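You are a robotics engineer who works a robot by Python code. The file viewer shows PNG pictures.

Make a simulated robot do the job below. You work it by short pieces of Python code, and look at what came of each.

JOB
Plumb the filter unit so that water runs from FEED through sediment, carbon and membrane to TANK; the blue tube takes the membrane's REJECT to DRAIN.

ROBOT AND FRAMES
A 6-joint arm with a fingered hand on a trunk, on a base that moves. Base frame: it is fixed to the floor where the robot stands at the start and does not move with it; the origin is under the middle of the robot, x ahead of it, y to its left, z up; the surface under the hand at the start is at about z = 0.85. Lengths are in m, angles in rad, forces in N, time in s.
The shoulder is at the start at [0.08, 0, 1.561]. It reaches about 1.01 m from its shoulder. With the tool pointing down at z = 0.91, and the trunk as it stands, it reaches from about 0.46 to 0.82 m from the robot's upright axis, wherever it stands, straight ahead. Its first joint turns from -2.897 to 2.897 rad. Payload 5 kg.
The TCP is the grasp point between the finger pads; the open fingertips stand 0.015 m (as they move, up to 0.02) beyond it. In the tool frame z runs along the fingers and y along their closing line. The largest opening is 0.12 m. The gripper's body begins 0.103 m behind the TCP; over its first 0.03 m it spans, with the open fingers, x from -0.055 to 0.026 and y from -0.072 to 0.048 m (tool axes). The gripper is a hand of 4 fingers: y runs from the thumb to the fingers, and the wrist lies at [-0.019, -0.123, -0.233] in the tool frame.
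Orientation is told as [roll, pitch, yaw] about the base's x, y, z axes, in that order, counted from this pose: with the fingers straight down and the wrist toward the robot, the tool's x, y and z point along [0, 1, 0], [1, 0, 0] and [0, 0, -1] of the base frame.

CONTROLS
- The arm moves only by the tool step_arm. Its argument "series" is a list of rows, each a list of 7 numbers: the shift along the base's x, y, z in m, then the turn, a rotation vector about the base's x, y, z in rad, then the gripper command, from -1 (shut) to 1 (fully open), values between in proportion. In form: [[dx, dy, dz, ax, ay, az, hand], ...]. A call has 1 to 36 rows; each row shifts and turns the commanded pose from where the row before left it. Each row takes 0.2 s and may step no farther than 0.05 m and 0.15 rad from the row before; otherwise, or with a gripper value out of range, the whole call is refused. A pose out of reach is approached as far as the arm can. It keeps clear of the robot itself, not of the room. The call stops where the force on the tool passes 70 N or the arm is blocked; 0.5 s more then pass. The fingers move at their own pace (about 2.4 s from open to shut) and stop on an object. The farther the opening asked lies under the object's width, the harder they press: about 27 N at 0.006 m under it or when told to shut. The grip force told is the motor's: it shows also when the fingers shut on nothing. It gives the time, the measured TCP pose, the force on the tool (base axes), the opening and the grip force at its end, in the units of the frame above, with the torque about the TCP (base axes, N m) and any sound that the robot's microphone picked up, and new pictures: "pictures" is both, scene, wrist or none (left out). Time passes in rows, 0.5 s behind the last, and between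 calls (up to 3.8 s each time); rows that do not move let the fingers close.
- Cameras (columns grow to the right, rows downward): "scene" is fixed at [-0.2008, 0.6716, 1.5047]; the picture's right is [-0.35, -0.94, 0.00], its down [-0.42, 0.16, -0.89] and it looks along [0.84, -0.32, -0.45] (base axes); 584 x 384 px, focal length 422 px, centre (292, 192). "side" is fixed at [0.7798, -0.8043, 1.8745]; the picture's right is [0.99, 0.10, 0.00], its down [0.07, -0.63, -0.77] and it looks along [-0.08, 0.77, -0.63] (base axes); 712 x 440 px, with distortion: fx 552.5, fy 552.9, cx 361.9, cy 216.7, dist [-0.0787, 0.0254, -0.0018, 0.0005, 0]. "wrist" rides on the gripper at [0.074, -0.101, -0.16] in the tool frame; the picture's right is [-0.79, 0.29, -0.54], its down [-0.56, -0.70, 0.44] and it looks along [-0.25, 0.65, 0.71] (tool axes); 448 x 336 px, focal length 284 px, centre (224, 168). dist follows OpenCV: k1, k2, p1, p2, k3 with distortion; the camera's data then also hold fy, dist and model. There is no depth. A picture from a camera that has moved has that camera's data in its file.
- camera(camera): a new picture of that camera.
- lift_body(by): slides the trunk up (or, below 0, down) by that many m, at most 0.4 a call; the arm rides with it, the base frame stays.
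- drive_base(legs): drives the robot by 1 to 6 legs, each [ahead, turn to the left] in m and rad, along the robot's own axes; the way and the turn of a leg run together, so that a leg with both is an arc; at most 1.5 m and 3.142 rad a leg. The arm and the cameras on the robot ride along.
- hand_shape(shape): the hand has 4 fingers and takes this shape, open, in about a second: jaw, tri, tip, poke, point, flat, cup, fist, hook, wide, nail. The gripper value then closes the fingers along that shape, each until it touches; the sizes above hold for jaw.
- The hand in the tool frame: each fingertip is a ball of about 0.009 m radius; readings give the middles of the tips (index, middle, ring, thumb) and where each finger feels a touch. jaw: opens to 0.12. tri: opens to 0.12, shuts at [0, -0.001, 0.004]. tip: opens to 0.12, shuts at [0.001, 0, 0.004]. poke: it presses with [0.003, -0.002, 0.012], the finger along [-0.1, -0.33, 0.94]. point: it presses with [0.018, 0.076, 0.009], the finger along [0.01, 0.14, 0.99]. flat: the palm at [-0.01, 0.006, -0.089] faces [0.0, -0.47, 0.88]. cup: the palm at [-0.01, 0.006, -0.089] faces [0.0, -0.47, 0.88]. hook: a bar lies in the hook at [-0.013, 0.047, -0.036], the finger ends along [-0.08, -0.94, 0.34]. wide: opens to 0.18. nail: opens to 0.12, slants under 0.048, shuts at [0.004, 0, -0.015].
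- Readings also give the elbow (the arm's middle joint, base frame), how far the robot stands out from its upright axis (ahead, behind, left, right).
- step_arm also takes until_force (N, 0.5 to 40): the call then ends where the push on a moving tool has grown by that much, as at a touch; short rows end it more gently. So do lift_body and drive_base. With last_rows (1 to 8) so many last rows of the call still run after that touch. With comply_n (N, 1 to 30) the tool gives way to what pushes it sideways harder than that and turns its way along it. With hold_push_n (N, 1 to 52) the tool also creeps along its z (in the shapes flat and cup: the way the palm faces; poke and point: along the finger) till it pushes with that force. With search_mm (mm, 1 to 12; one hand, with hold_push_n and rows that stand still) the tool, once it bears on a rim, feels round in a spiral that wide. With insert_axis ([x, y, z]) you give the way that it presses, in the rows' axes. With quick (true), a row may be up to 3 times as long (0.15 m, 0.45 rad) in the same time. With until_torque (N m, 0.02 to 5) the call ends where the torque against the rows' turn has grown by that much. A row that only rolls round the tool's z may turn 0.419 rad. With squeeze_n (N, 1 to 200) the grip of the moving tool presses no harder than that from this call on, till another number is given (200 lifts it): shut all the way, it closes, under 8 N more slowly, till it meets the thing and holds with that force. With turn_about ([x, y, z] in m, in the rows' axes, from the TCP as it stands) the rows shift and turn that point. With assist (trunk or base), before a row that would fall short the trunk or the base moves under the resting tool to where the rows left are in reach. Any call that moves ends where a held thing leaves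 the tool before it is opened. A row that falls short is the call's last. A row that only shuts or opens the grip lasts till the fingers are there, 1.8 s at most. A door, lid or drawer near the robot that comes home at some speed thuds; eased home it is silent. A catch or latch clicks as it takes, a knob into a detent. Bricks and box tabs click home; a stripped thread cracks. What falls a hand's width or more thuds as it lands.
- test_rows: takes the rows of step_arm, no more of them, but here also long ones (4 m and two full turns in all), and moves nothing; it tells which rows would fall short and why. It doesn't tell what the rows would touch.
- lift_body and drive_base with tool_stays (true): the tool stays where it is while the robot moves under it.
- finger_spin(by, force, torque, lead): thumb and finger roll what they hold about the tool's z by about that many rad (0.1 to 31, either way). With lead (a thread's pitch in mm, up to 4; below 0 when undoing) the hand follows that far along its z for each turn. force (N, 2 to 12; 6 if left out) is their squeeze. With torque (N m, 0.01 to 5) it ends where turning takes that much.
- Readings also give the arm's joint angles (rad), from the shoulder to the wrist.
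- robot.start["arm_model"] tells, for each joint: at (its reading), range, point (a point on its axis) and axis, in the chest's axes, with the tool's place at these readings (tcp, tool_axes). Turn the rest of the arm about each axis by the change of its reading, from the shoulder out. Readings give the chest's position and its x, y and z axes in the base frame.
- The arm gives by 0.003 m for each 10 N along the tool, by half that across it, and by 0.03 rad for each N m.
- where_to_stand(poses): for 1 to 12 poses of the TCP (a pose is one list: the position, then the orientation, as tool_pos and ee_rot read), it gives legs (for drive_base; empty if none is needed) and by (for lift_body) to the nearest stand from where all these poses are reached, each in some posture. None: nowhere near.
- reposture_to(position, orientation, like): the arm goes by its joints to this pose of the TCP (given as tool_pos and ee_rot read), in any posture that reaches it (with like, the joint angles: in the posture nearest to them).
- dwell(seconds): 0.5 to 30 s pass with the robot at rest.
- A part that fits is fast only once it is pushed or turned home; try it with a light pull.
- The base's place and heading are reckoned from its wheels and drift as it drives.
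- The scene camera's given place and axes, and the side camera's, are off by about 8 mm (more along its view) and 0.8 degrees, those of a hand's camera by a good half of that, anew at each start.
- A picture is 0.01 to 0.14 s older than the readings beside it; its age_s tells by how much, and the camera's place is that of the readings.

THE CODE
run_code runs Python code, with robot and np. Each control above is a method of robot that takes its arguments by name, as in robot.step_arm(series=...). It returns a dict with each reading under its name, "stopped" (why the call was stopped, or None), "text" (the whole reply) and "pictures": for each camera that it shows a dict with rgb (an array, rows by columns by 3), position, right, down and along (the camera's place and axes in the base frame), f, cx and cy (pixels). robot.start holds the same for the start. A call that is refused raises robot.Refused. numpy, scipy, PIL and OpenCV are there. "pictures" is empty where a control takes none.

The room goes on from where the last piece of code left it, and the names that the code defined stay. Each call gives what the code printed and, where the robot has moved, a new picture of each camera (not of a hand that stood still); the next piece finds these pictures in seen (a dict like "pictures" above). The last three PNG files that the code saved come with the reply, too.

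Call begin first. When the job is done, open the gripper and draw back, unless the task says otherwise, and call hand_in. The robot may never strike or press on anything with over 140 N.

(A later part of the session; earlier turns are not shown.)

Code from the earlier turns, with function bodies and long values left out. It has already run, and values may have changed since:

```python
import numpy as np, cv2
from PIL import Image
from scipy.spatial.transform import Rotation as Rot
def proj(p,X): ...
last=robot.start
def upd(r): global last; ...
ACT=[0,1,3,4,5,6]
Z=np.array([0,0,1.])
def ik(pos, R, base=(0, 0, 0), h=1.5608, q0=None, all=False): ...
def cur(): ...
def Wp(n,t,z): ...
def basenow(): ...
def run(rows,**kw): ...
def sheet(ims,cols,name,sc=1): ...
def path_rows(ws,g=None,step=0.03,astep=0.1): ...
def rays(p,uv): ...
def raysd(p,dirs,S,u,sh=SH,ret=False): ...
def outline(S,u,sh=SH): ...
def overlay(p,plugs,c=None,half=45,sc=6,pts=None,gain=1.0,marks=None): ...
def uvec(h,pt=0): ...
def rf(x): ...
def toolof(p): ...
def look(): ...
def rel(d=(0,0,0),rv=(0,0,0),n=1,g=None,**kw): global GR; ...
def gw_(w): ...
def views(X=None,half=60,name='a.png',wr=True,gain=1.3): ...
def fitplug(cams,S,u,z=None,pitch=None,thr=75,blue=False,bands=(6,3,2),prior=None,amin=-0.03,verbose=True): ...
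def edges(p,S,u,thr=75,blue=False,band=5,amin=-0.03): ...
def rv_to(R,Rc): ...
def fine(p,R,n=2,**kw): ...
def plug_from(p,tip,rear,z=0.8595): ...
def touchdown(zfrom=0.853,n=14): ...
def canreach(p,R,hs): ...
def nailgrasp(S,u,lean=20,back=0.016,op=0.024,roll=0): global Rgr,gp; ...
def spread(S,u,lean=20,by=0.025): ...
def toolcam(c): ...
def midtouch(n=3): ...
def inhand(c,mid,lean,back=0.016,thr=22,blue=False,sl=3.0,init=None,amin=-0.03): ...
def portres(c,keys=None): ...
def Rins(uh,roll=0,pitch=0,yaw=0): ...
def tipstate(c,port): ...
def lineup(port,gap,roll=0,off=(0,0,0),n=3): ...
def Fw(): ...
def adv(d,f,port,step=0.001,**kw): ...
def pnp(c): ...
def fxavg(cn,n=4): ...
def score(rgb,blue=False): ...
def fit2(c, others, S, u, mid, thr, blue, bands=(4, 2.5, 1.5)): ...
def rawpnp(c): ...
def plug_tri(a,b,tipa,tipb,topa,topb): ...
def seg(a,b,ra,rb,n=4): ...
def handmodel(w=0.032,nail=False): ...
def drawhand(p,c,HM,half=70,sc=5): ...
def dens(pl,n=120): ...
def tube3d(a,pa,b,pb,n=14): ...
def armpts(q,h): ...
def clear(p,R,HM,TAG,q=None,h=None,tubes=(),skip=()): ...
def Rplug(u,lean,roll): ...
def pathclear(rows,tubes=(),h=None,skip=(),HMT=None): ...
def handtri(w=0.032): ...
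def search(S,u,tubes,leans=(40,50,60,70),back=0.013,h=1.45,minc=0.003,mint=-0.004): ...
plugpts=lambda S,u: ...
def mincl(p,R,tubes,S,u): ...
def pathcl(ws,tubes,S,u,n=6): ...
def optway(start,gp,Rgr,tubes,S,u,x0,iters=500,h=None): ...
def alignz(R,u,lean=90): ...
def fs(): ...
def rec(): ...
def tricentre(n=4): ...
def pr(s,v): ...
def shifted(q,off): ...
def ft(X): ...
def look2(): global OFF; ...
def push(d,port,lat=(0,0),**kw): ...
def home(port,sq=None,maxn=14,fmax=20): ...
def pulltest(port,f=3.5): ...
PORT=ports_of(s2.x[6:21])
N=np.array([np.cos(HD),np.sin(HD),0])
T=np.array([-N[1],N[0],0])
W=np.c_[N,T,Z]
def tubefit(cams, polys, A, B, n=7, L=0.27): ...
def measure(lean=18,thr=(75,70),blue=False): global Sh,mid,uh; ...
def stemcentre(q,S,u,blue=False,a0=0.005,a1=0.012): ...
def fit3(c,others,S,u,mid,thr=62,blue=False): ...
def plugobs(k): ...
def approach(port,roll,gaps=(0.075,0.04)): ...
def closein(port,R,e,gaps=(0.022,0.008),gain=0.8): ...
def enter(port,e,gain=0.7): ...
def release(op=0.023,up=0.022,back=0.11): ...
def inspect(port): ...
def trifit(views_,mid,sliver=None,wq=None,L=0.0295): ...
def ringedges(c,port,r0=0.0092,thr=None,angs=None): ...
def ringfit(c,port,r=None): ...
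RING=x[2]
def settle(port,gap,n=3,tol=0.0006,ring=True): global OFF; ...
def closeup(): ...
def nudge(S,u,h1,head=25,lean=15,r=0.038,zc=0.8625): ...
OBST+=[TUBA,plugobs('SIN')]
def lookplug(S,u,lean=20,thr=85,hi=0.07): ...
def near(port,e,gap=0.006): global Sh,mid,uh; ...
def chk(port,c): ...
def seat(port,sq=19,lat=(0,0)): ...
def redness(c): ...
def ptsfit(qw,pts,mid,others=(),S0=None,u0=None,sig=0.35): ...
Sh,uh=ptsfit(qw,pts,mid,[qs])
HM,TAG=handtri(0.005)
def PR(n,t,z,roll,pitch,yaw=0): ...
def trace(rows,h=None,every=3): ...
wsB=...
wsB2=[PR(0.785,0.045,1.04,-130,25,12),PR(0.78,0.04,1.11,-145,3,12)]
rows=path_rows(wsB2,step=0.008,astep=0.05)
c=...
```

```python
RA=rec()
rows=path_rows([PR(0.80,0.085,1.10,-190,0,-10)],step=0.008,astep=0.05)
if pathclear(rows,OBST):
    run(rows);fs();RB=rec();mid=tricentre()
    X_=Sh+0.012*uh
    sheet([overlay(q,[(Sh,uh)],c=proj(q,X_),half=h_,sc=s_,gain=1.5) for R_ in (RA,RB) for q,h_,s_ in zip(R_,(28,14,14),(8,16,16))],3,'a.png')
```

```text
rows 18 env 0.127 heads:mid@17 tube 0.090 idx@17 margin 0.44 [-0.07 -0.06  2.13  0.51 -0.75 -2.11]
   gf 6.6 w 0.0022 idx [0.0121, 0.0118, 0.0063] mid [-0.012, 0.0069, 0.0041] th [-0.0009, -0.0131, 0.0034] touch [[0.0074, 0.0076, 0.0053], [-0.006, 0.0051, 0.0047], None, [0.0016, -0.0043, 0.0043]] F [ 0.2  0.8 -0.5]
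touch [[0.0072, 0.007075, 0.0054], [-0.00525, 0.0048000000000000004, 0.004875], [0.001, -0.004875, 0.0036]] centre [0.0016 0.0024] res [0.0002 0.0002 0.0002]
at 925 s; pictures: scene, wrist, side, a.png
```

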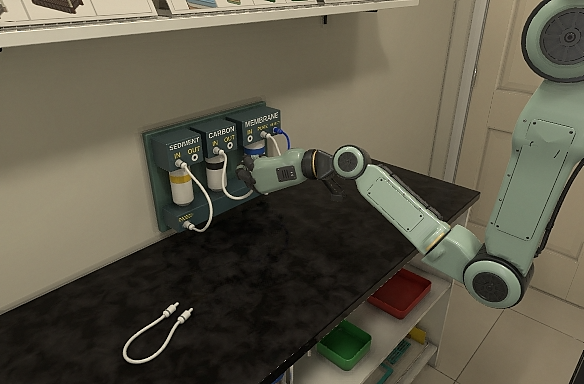

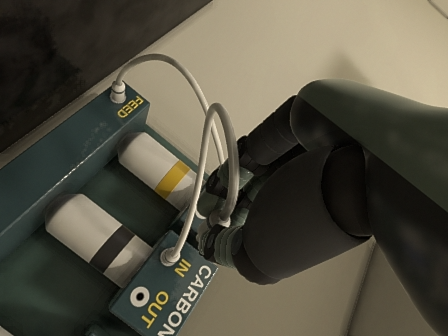

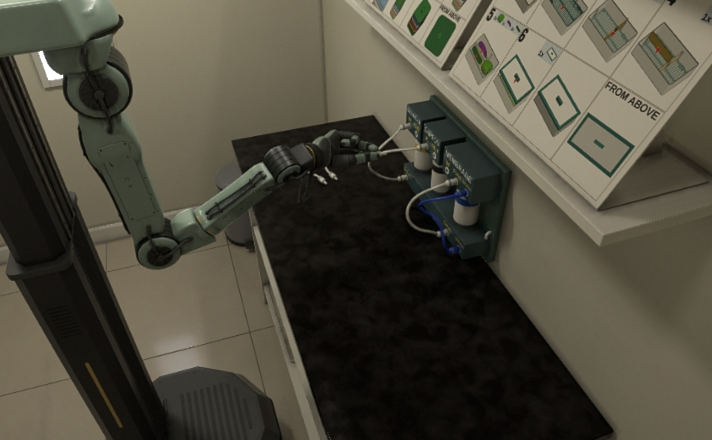

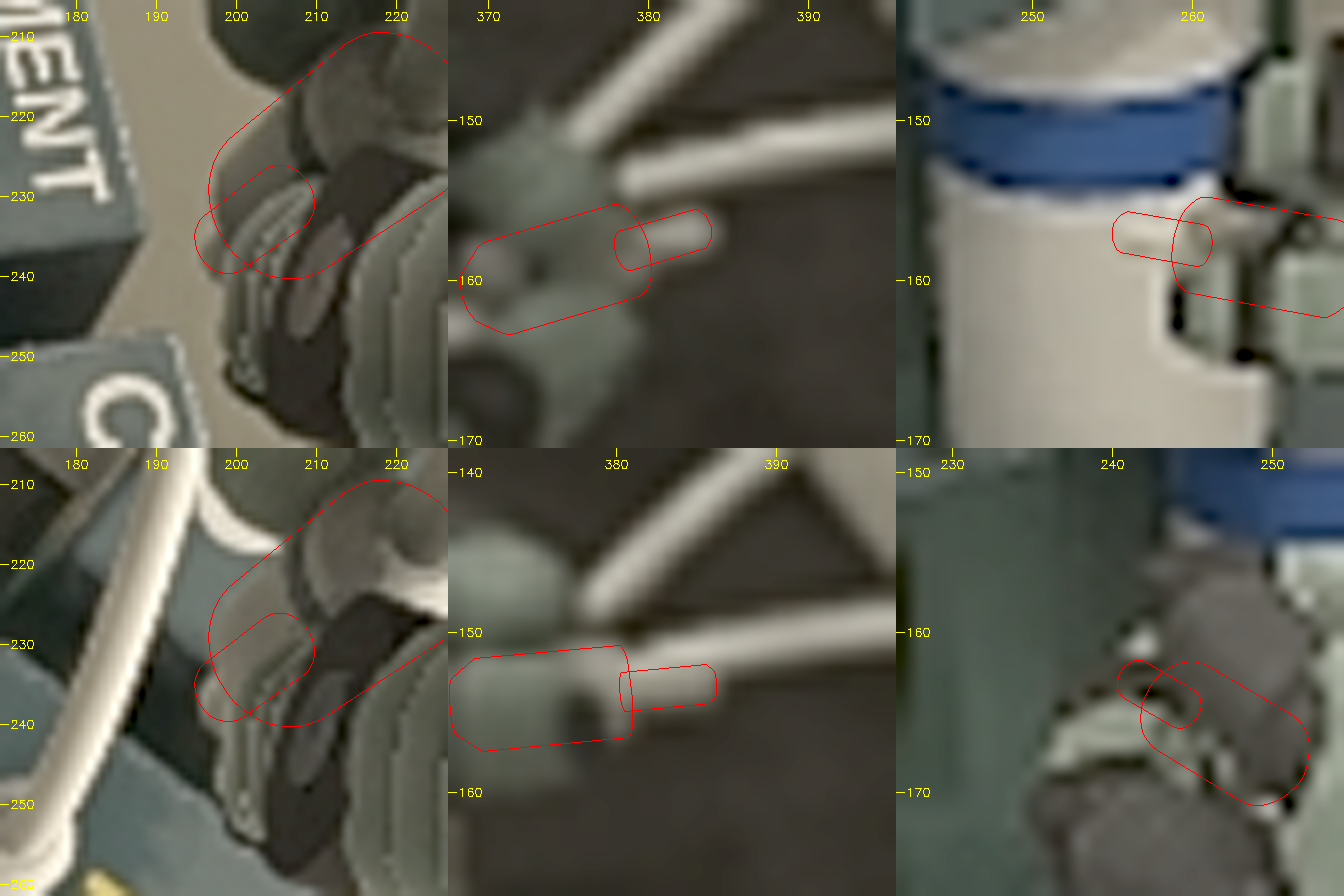

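```python
OFF=np.zeros(3)
c,e,R=approach('SOUT',-195,gaps=(0.08,0.04))
pf=PORT['SOUT']+0.02*N-R@(Sh+0.015*uh);print(canreach(pf,R,[last['chest position'][2]]))
try: ringfit(look(),'SOUT',RING)
except Exception as ex: print('noring')
chk('SOUT',c)
```

```text
rows 6 env 0.099 heads:mid@5 tube 0.044 idx@5 margin 0.45 [-0.11  0.06  2.03  0.61 -0.87 -2.26]
final clearance ((np.float64(0.0043125735196370505), 'heads:mid'), (np.float64(-0.00023792499532573116), np.str_('idx')))
  pnp ['SOUT'] ports off mm [ 0.1 -0.  -0.6] sd [1.4 0.5 0.2] res [0. 0.]
  tip rel port (n,t,z) mm [-78.1  -0.1   0.5] head 0.0 pitch 0.1
  pnp ['SOUT'] ports off mm [-0.   0.1 -0.1] sd [1.4 0.6 0.2] res [-0.  0.]
  tip rel port (n,t,z) mm [-39.1  -0.3  -0.8] head -0.1 pitch 0.1
[(1.4399, np.float64(0.65))]
  ring n 43 centre t,z mm [ 0.37 -0.05] r 9.0 rms 0.13
at 929 s; pictures: scene, wrist, side, a.png
```

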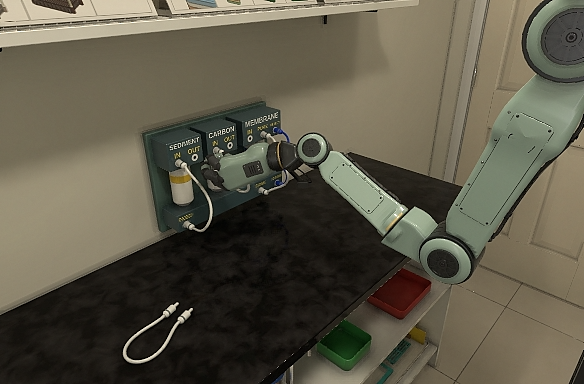

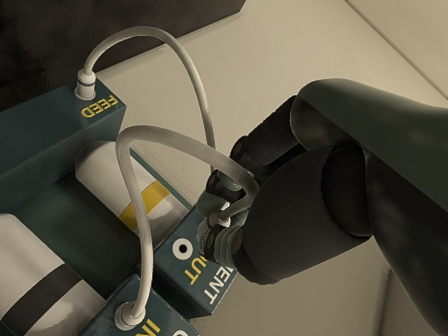

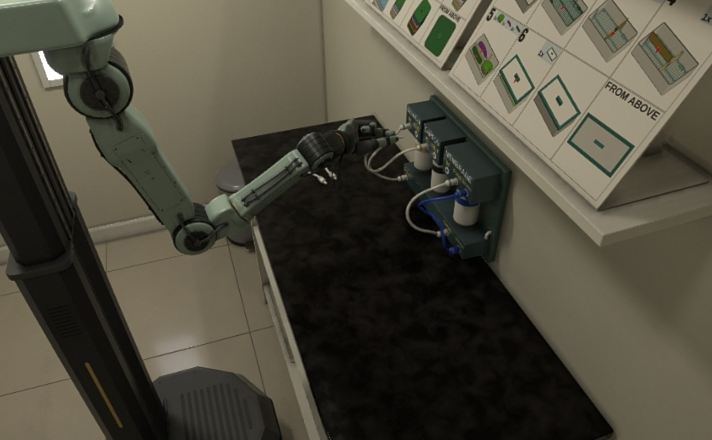

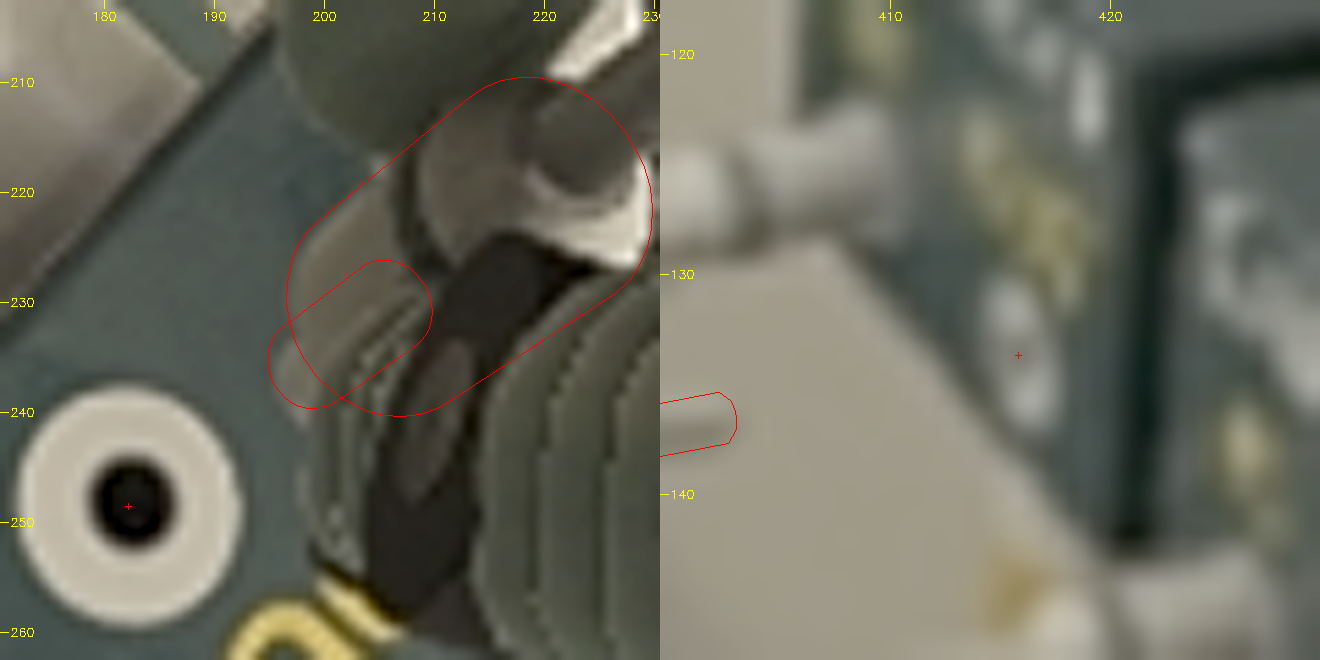

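```python
print(clear(pf-0.005*N,R,HM,TAG,None,None,[plugobs('SIN'),plugobs('CIN')]))
c,e=near('SOUT',e)
try: ringfit(look(),'SOUT',RING)
except Exception as ex: print('noring')
```

```text
((np.float64(0.0043125735196371615), 'heads:mid'), (np.float64(0.005899732614333742), np.str_('mid')))
  no ports
  tip rel port (n,t,z) mm [-9.6 -0.1 -0.8] head -0.1 pitch 0.1
  no ports
  tip rel port (n,t,z) mm [-7.9 -0.   0.3] head -0.0 pitch 0.1
  ring n 28 centre t,z mm [0.02 0.38] r 9.0 rms 0.07
at 933 s; pictures: scene, wrist, side, a.png
```

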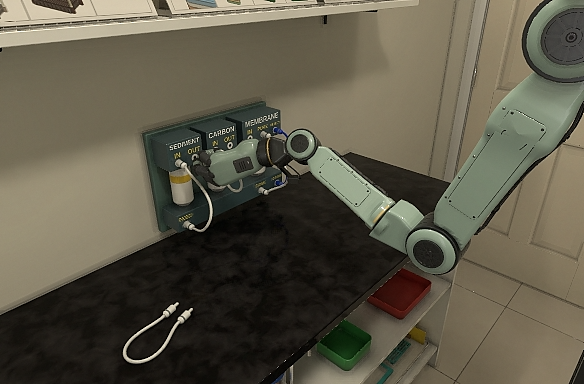

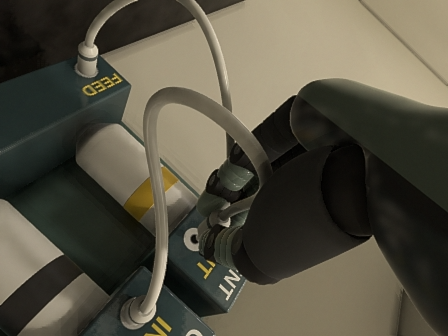

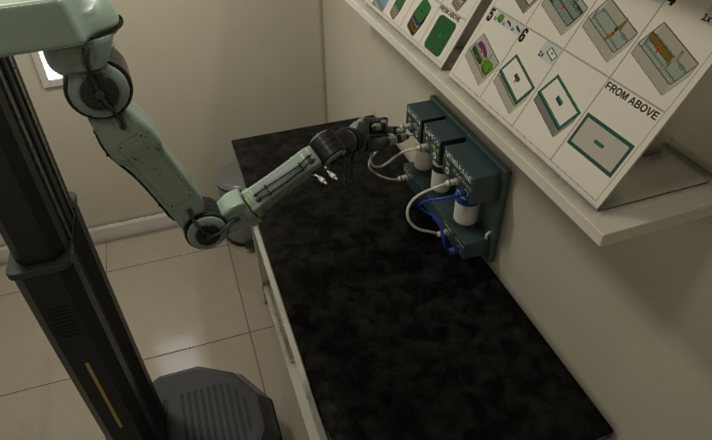

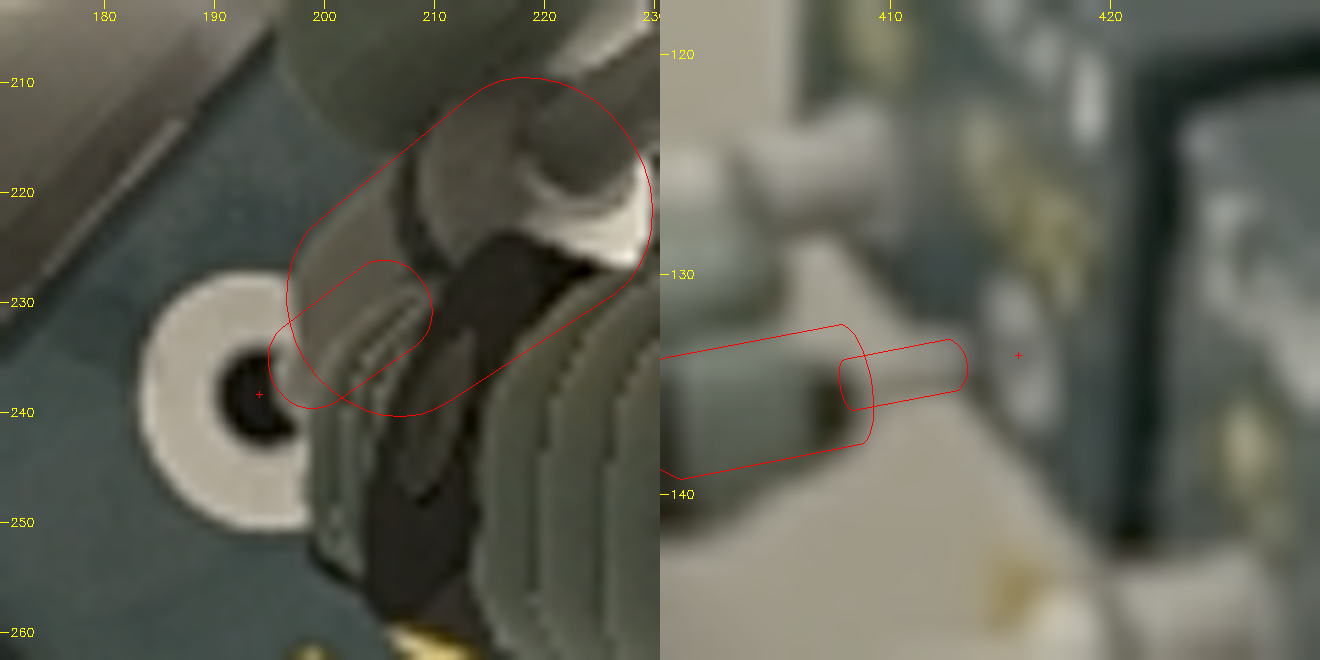

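```python
rel(N*0.002);seat('SOUT',15)
```

```text
STOPPED stopped in row 9: the force on the tool changed by as much as was asked; the commanded pose now lies on the row's line, as far along as the tool got
  no ports
  tip rel port (n,t,z) mm [1.5 0.4 0.4] head -0.1 pitch 0.2
   gf 6.9 w 0.0022 idx [0.0121, 0.0118, 0.0063] mid [-0.012, 0.0069, 0.0041] th [-0.0009, -0.0131, 0.0034] touch [[0.0069, 0.0073, 0.005], [-0.005, 0.0043, 0.0055], None, [0.0014, -0.0047, 0.003]] F [-0.5  0.3  0. ]
at 936 s; pictures: scene, wrist, side, a.png
```

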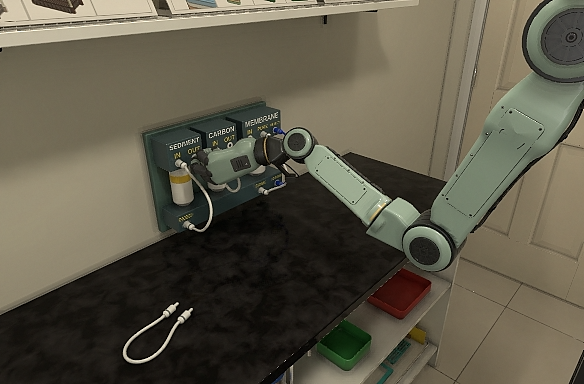

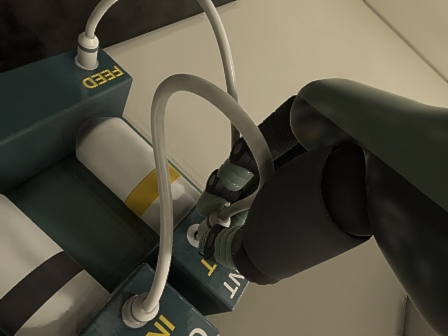

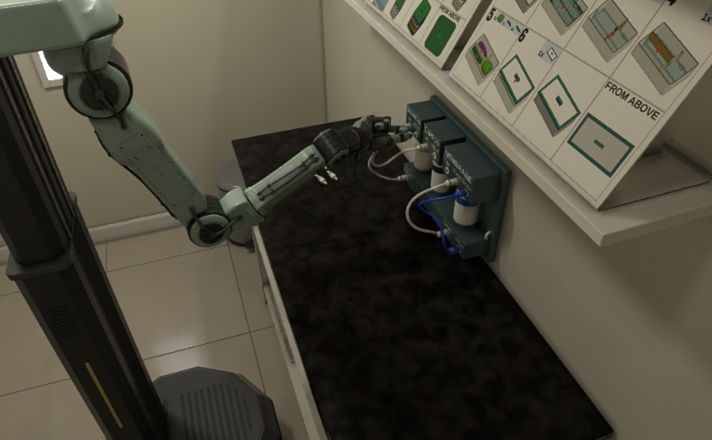

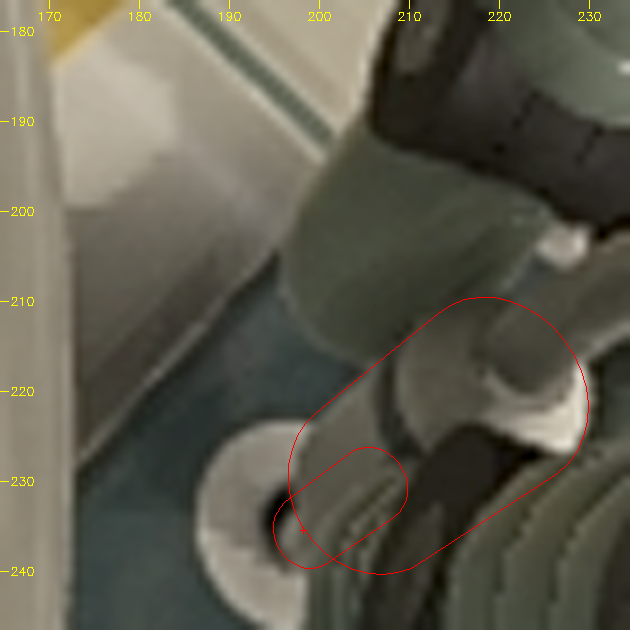

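```python
for i in range(2):
    hd_,e=push(0.0015,'SOUT')
    if Fw()[0]<-3.5: break
c=look2();chk('SOUT',c)
```

```text
e [1.7 0.6 0.4] F [-2.9 -0.9 -0.2] gf 7.3 touch [0.0068, 0.0071, 0.0047] [-0.0053, 0.0042, 0.005] [0.0009, -0.0054, 0.0035] []
  e [1.9 0.6 0.5] F [-4.2 -0.8 -0.6] gf 7.5 touch [0.0062, 0.0071, 0.0046] [-0.0053, 0.0056, 0.0051] [0.0008, -0.0055, 0.0041] []
  no ports
at 937 s; pictures: scene, wrist, side, a.png
```

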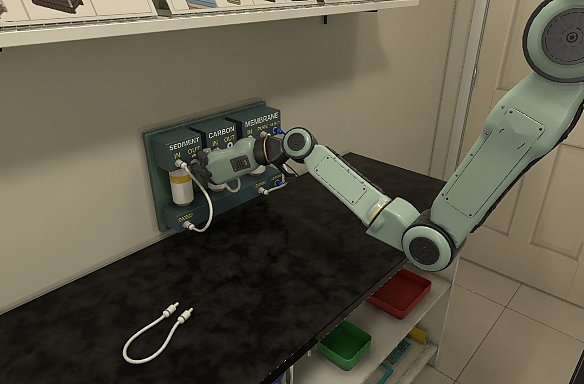

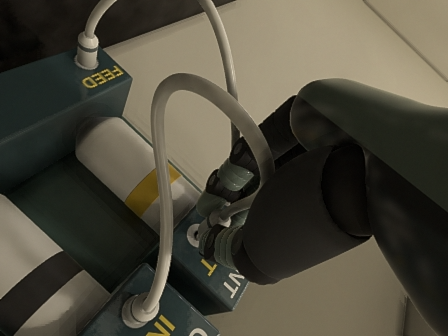

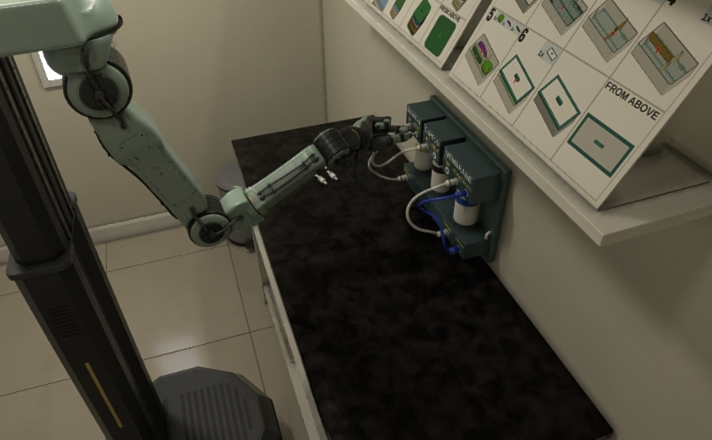

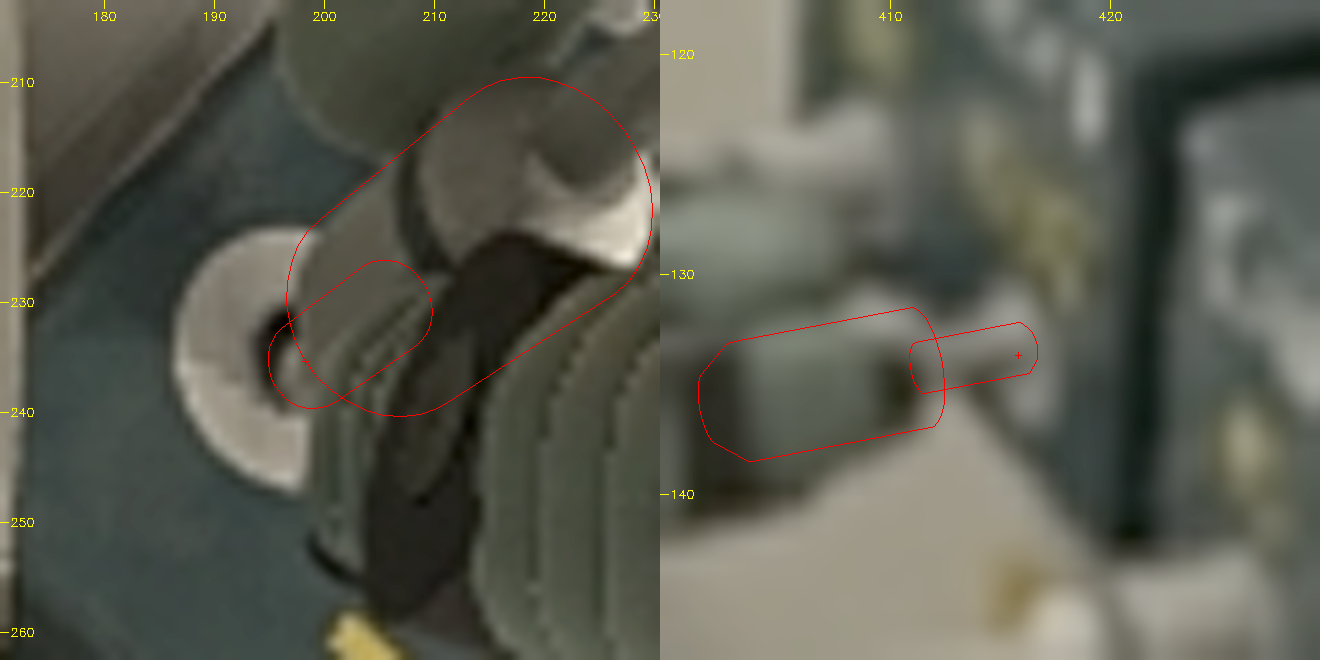

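```python
rel(-N*0.004,n=2);rel(Wp(0,-0.0009,-0.0011),n=2);upd(robot.dwell(seconds=0.5));c=look2();e=tipstate(c,'SOUT')
try: ringfit(look(),'SOUT',RING)
except Exception as ex: print('noring')
Image.fromarray(overlay(c,[(c['tp']+c['tR']@Sh,c['tR']@uh)],c=(200,234),half=20,sc=14,gain=1.3,marks=proj(c,PORT['SOUT']))).save('b.png')
rel(N*0.009,n=9,until_force=2);c=look2();e=tipstate(c,'SOUT');fs()
Image.fromarray(overlay(c,[(c['tp']+c['tR']@Sh,c['tR']@uh)],c=(200,234),half=20,sc=14,gain=1.3,marks=proj(c,PORT['SOUT']))).save('a.png')
```

```text
no ports
  tip rel port (n,t,z) mm [-2.2 -1.1  0.4] head -0.1 pitch 0.1
  ring n 14 centre t,z mm [0.21 0.06] r 9.0 rms 0.06
STOPPED stopped in row 4: the force on the tool changed by as much as was asked; the commanded pose now lies on the row's line, as far along as the tool got
  no ports
  tip rel port (n,t,z) mm [ 0.7 -1.6  0.4] head 0.0 pitch 0.1
   gf 6.7 w 0.0022 idx [0.0121, 0.0118, 0.0063] mid [-0.012, 0.0069, 0.0041] th [-0.0009, -0.0131, 0.0034] touch [[0.0076, 0.007, 0.0046], [-0.0049, 0.0038, 0.0051], None, [0.0014, -0.0042, 0.004]] F [-0.7  0.2 -0.2]
at 940 s; pictures: scene, wrist, side, b.png, a.png
```

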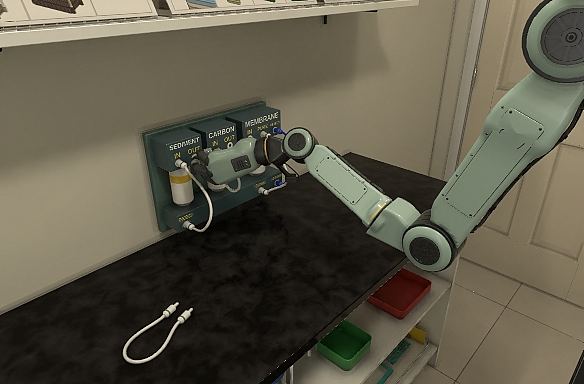

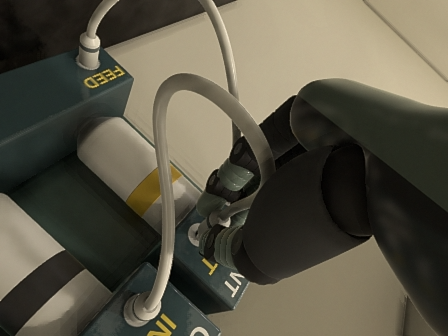

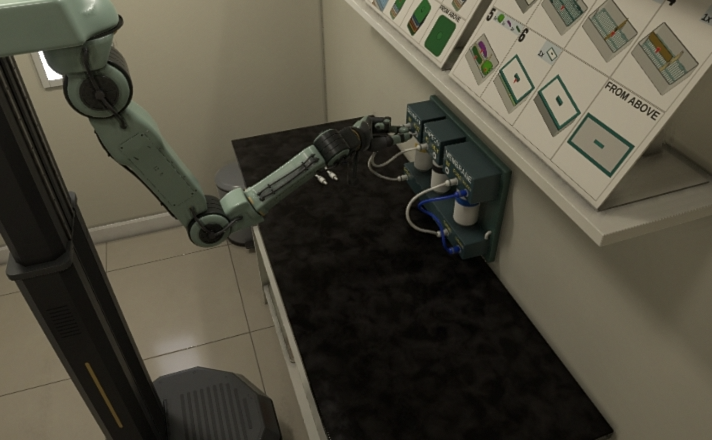

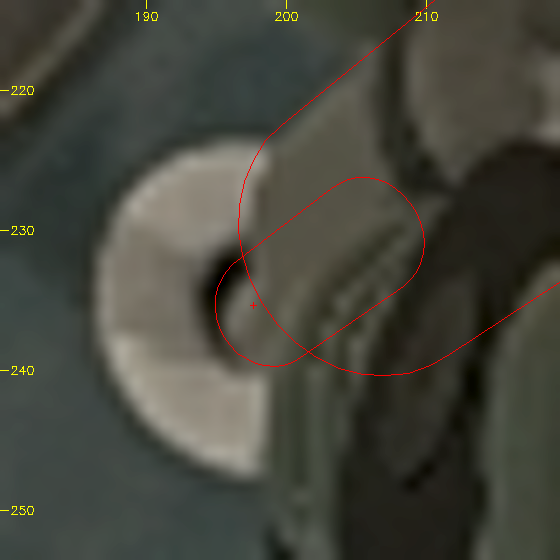

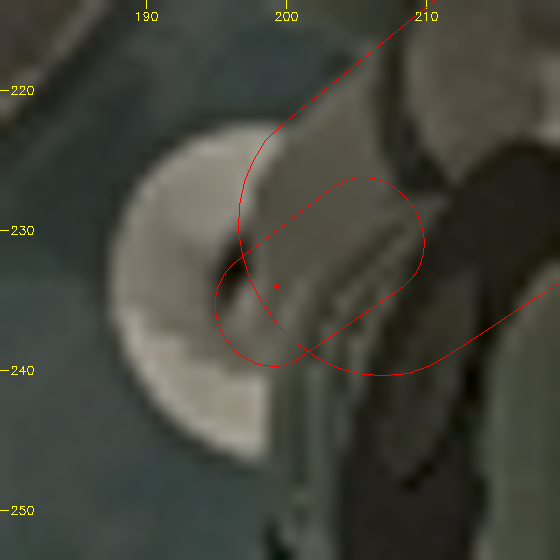

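```python
def aim(port,tgt,gap=0.004,n=6,tol=0.00045):
    # step to a lateral target (t,z), approaching along N with small moves
    for i in range(n):
        upd(robot.dwell(seconds=0.5));c=look2();e=tipstate(c,port);d=np.array(tgt)-e[1:]
        if np.linalg.norm(d)<tol and e[0]>-gap-0.003: break
        rel(Wp(np.clip(-gap-e[0],-0.003,0.003),*(d*0.8)),n=2)
    return c,e
rel(-N*0.006,n=2);c,e=aim('SOUT',(-0.0001,-0.0011))
Image.fromarray(overlay(c,[(c['tp']+c['tR']@Sh,c['tR']@uh)],c=(200,234),half=20,sc=14,gain=1.3,marks=proj(c,PORT['SOUT']))).save('b.png')
```

```text
no ports
  tip rel port (n,t,z) mm [-5.2 -1.6  0.1] head -0.0 pitch 0.1
  no ports
  tip rel port (n,t,z) mm [-3.4 -1.1 -2.2] head -0.0 pitch 0.1
  no ports
  tip rel port (n,t,z) mm [-4.3  0.7 -0.3] head -0.1 pitch 0.1
  no ports
  tip rel port (n,t,z) mm [-4.2  0.6 -0.3] head -0.1 pitch 0.1
  no ports
  tip rel port (n,t,z) mm [-3.8 -1.5 -2.1] head -0.1 pitch 0.1
  no ports
  tip rel port (n,t,z) mm [-4.4  0.3 -1.2] head -0.0 pitch 0.1
at 947 s; pictures: scene, wrist, side, b.png
```

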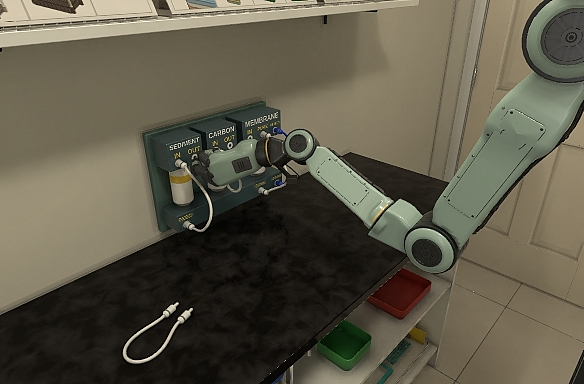

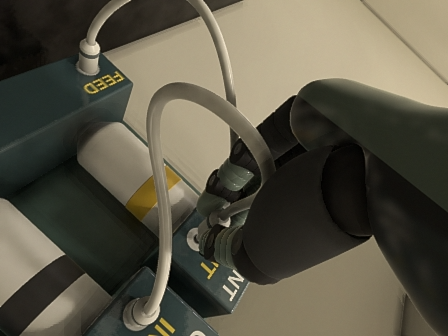

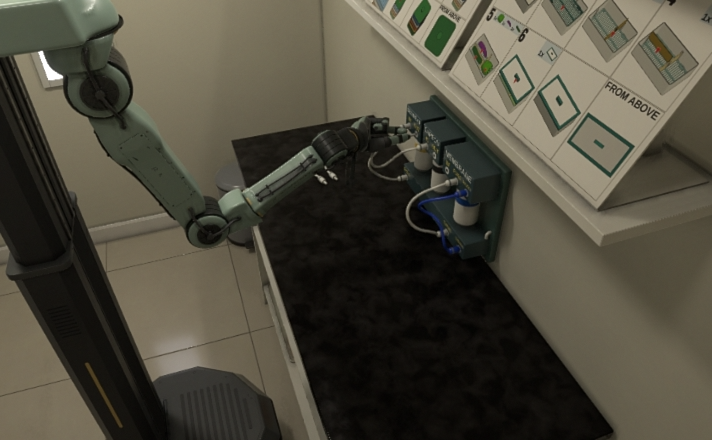

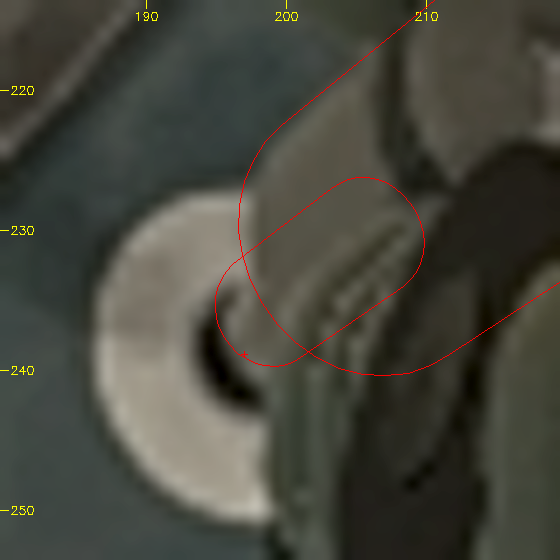

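```python
rel(N*0.012+Wp(0,-0.0004,0.0006),n=12,until_force=2);c=look2();e=tipstate(c,'SOUT');fs()
Image.fromarray(overlay(c,[(c['tp']+c['tR']@Sh,c['tR']@uh)],c=(200,234),half=20,sc=14,gain=1.3,marks=proj(c,PORT['SOUT']))).save('a.png')
```

```text
STOPPED stopped in row 11: the force on the tool changed by as much as was asked; the commanded pose now lies on the row's line, as far along as the tool got
  no ports
  tip rel port (n,t,z) mm [ 3.7  1.8 -1.4] head -0.0 pitch 0.1
   gf 7.3 w 0.0022 idx [0.0121, 0.0118, 0.0063] mid [-0.012, 0.0069, 0.0041] th [-0.0009, -0.0131, 0.0034] touch [[0.007, 0.0068, 0.0055], [-0.0049, 0.0043, 0.0066], None, [0.0011, -0.0048, 0.0038]] F [-0.3 -0.4  0.6]
at 950 s; pictures: scene, wrist, side, a.png
```

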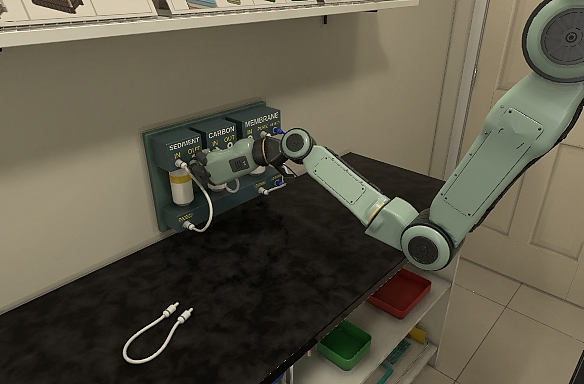

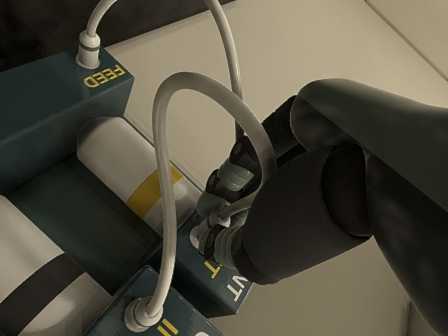

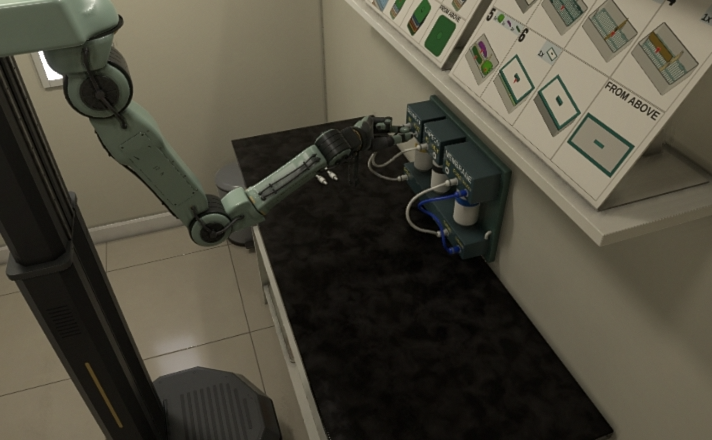

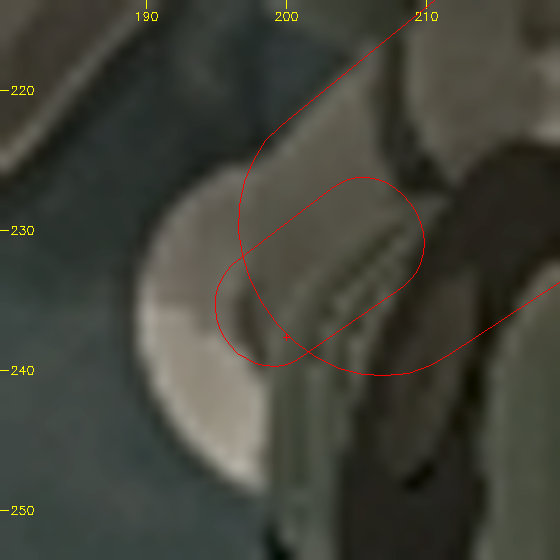

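```python
push(0.0015,'SOUT',lat=(-0.0007,0.0002),squeeze_n=15)
ok=home('SOUT',None);print(ok)
if ok: pulltest('SOUT')
c=look2();Image.fromarray(overlay(c,[(PORT['SOUT'],N)],c=(210,228),half=35,sc=9,gain=1.3)).save('b.png')
```

```text
e [ 4.6  0.1 -1.6] F [-1.7 -0.   0.5] gf 10.7 touch [0.0082, 0.0077, 0.0045] [-0.005, 0.0038, 0.0068] [0.0009, -0.0037, 0.0033] []
  e [ 5.9 -1.8 -2.1] F [-3.7  0.2 -0.4] gf 15.2 touch [0.0077, 0.0091, 0.0051] [-0.0044, 0.0026, 0.0025] [-0.0002, -0.0029, 0.0029] []
  e [ 6.4 -0.8 -1.4] F [-6.7 -0.6 -1.3] gf 14.9 touch [0.008, 0.0101, 0.0051] [-0.0057, 0.0039, 0.0022] [0.0011, -0.0021, 0.0033] []
  e [ 7.9 -1.4 -0.2] F [-7.7 -1.5 -1. ] gf 15.4 touch [0.0079, 0.0096, 0.0051] [-0.0051, 0.0026, 0.0015] [0.0002, -0.002, 0.0029] []
  e [ 9.9 -1.2 -1.1] F [-8.6 -1.3 -0. ] gf 15.0 touch [0.0076, 0.0082, 0.0046] [-0.0058, 0.0025, 0.0022] [0.0005, -0.0022, 0.0036] []
  e [10.3 -0.7 -1.1] F [-12.2  -2.8  -0.4] gf 15.2 touch [0.0072, 0.009, 0.0057] [-0.0062, 0.0027, 0.0019] [0.0002, -0.0028, 0.0036] []
  e [11.5 -1.4 -0.4] F [-13.2  -2.8  -0.5] gf 14.9 touch [0.0082, 0.0092, 0.0052] [-0.0067, 0.0032, 0.0009] [-0.0005, -0.0029, 0.0029] []
  e [13.  -1.7 -0.5] F [-16.5  -3.6  -0.1] gf 15.7 touch [0.0074, 0.0091, 0.0044] [-0.006, 0.0015, 0.001] [0.0001, -0.0025, 0.0031] []
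  e [13.7 -2.3 -0.3] F [-18.4  -4.2  -0.9] gf 15.5 touch [0.008, 0.0085, 0.0056] [-0.006, 0.0021, 0.001] [-0.0013, -0.0023, 0.0031] []
  e [15.2 -2.2 -0.5] F [-18.9  -5.2  -1.1] gf 14.8 touch [0.0071, 0.0089, 0.0053] [-0.0062, 0.0021, 0.0011] [-0.0012, -0.0017, 0.0036] []
  e [19.  -2.1 -0.7] F [-14.9  -5.1  -0.8] gf 15.5 touch [0.0081, 0.0081, 0.0045] [-0.0053, 0.0023, 0.0009] [-0.0011, -0.0028, 0.0029] ['heard: snap']
  e [19.1 -2.2 -0.7] F [-15.5  -3.8  -0.2] gf 15.0 touch [0.0081, 0.0085, 0.0056] [-0.0059, 0.0022, 0.0021] [-0.0008, -0.0024, 0.0029] []
True
  e [18.9 -2.4 -0.7] F [-10.5  -3.3  -0.4] gf 15.2 touch [0.0082, 0.0092, 0.0045] [-0.0062, 0.0019, 0.0008] [-0.0002, -0.0026, 0.0032] []
  e [18.8 -1.9 -0.6] F [-4.3 -2.8 -0.2] gf 15.0 touch [0.0086, 0.009, 0.0048] [-0.0057, 0.0018, 0.0008] [-0.0011, -0.0032, 0.0031] []
  e [18.4 -2.  -1. ] F [-1.2 -2.8  0.1] gf 15.3 touch [0.0082, 0.0088, 0.0054] [-0.0068, 0.0016, 0.0008] [-0.0007, -0.0026, 0.0027] []
  e [18.1 -2.2 -1.1] F [ 3.  -3.3  1. ] gf 14.8 touch [0.0068, 0.0094, 0.005] [-0.0062, 0.001, 0.0017] [-0.0014, -0.0026, 0.0035] []
  e [17.9 -2.3 -1. ] F [ 4.7 -2.8  0.4] gf 15.0 touch [0.0081, 0.0092, 0.0054] [-0.006, 0.0015, 0.0017] [-0.0009, -0.0023, 0.0038] []
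HOLDS
  e [18.2 -2.2 -1.1] F [ 0.9 -3.6  1.9] gf 15.2 touch [0.0084, 0.0091, 0.0046] [-0.0061, 0.0027, 0.0017] [-0.0011, -0.0035, 0.0026] []
  no ports
at 963 s; pictures: scene, wrist, side, b.png
```

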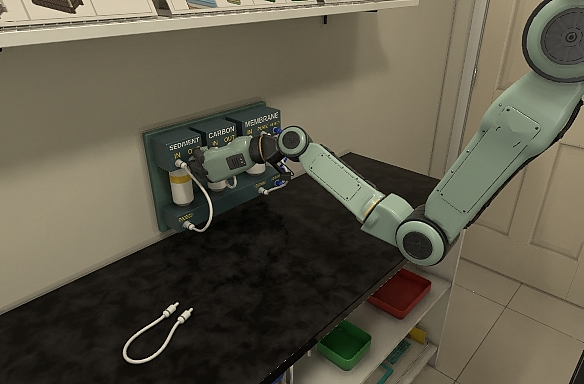

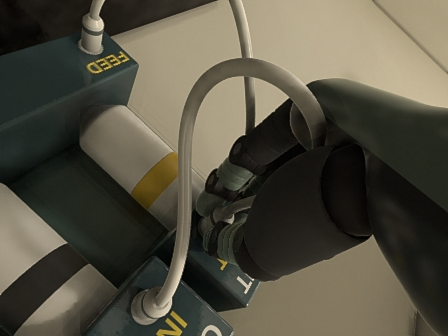

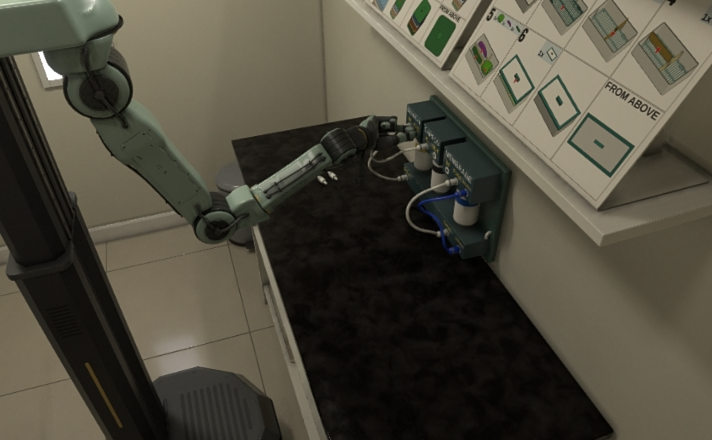

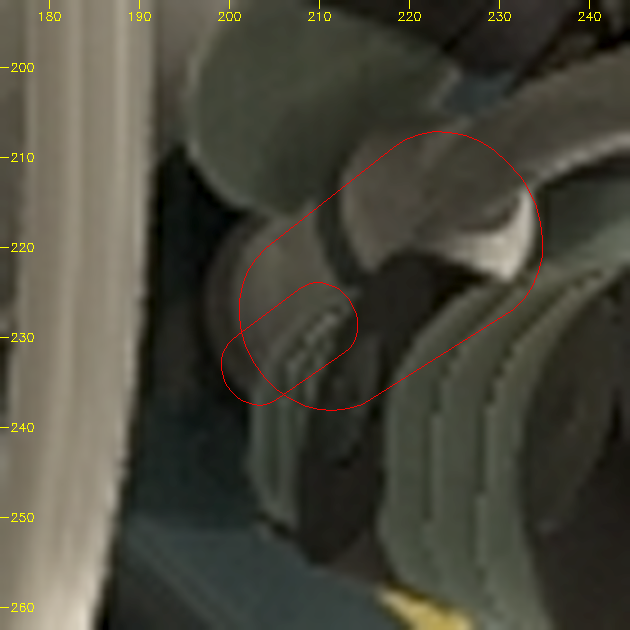

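```python
rel(n=2,g=gw_(0.016));fs()
rel(-N*0.03+Z*0.002,n=10,until_force=3);fs()
if not last['stopped']:
    rel(-N*0.05+Z*0.015-T*0.005,n=10,until_force=3);fs()
if not last['stopped']:
    rel(-N*0.06+Z*0.01-T*0.02,n=6,until_force=3)
inspect('SOUT');views(Wp(0.87,0.1,1.06),half=60)
```

```text
gf 0.0 w 0.0179 idx [0.0112, 0.0184, 0.0054] mid [-0.0116, 0.0183, 0.0055] th [-0.0003, -0.0175, 0.0028] touch [[0.0069, 0.012, 0.0053], [-0.0102, 0.0464, -0.0091], None, None] F [-0.9 -2.7  1.5]
   gf 0.0 w 0.0176 idx [0.0112, 0.0155, 0.0055] mid [-0.0113, 0.0165, 0.0041] th [-0.0003, -0.0175, 0.0028] touch [None, None, None, None] F [0.  0.5 0.2]
   gf 0.0 w 0.0176 idx [0.0112, 0.0155, 0.0055] mid [-0.0113, 0.0165, 0.0041] th [-0.0003, -0.0175, 0.0028] touch [None, None, None, None] F [0.4 0.6 0.5]
  pnp ['COUT'] ports off mm [ 0.  -0.4 -0.4] sd [1.5 0.1 0.1] res [ 0. -0.]
at 975 s; pictures: scene, wrist, side, b.png, a.png
```

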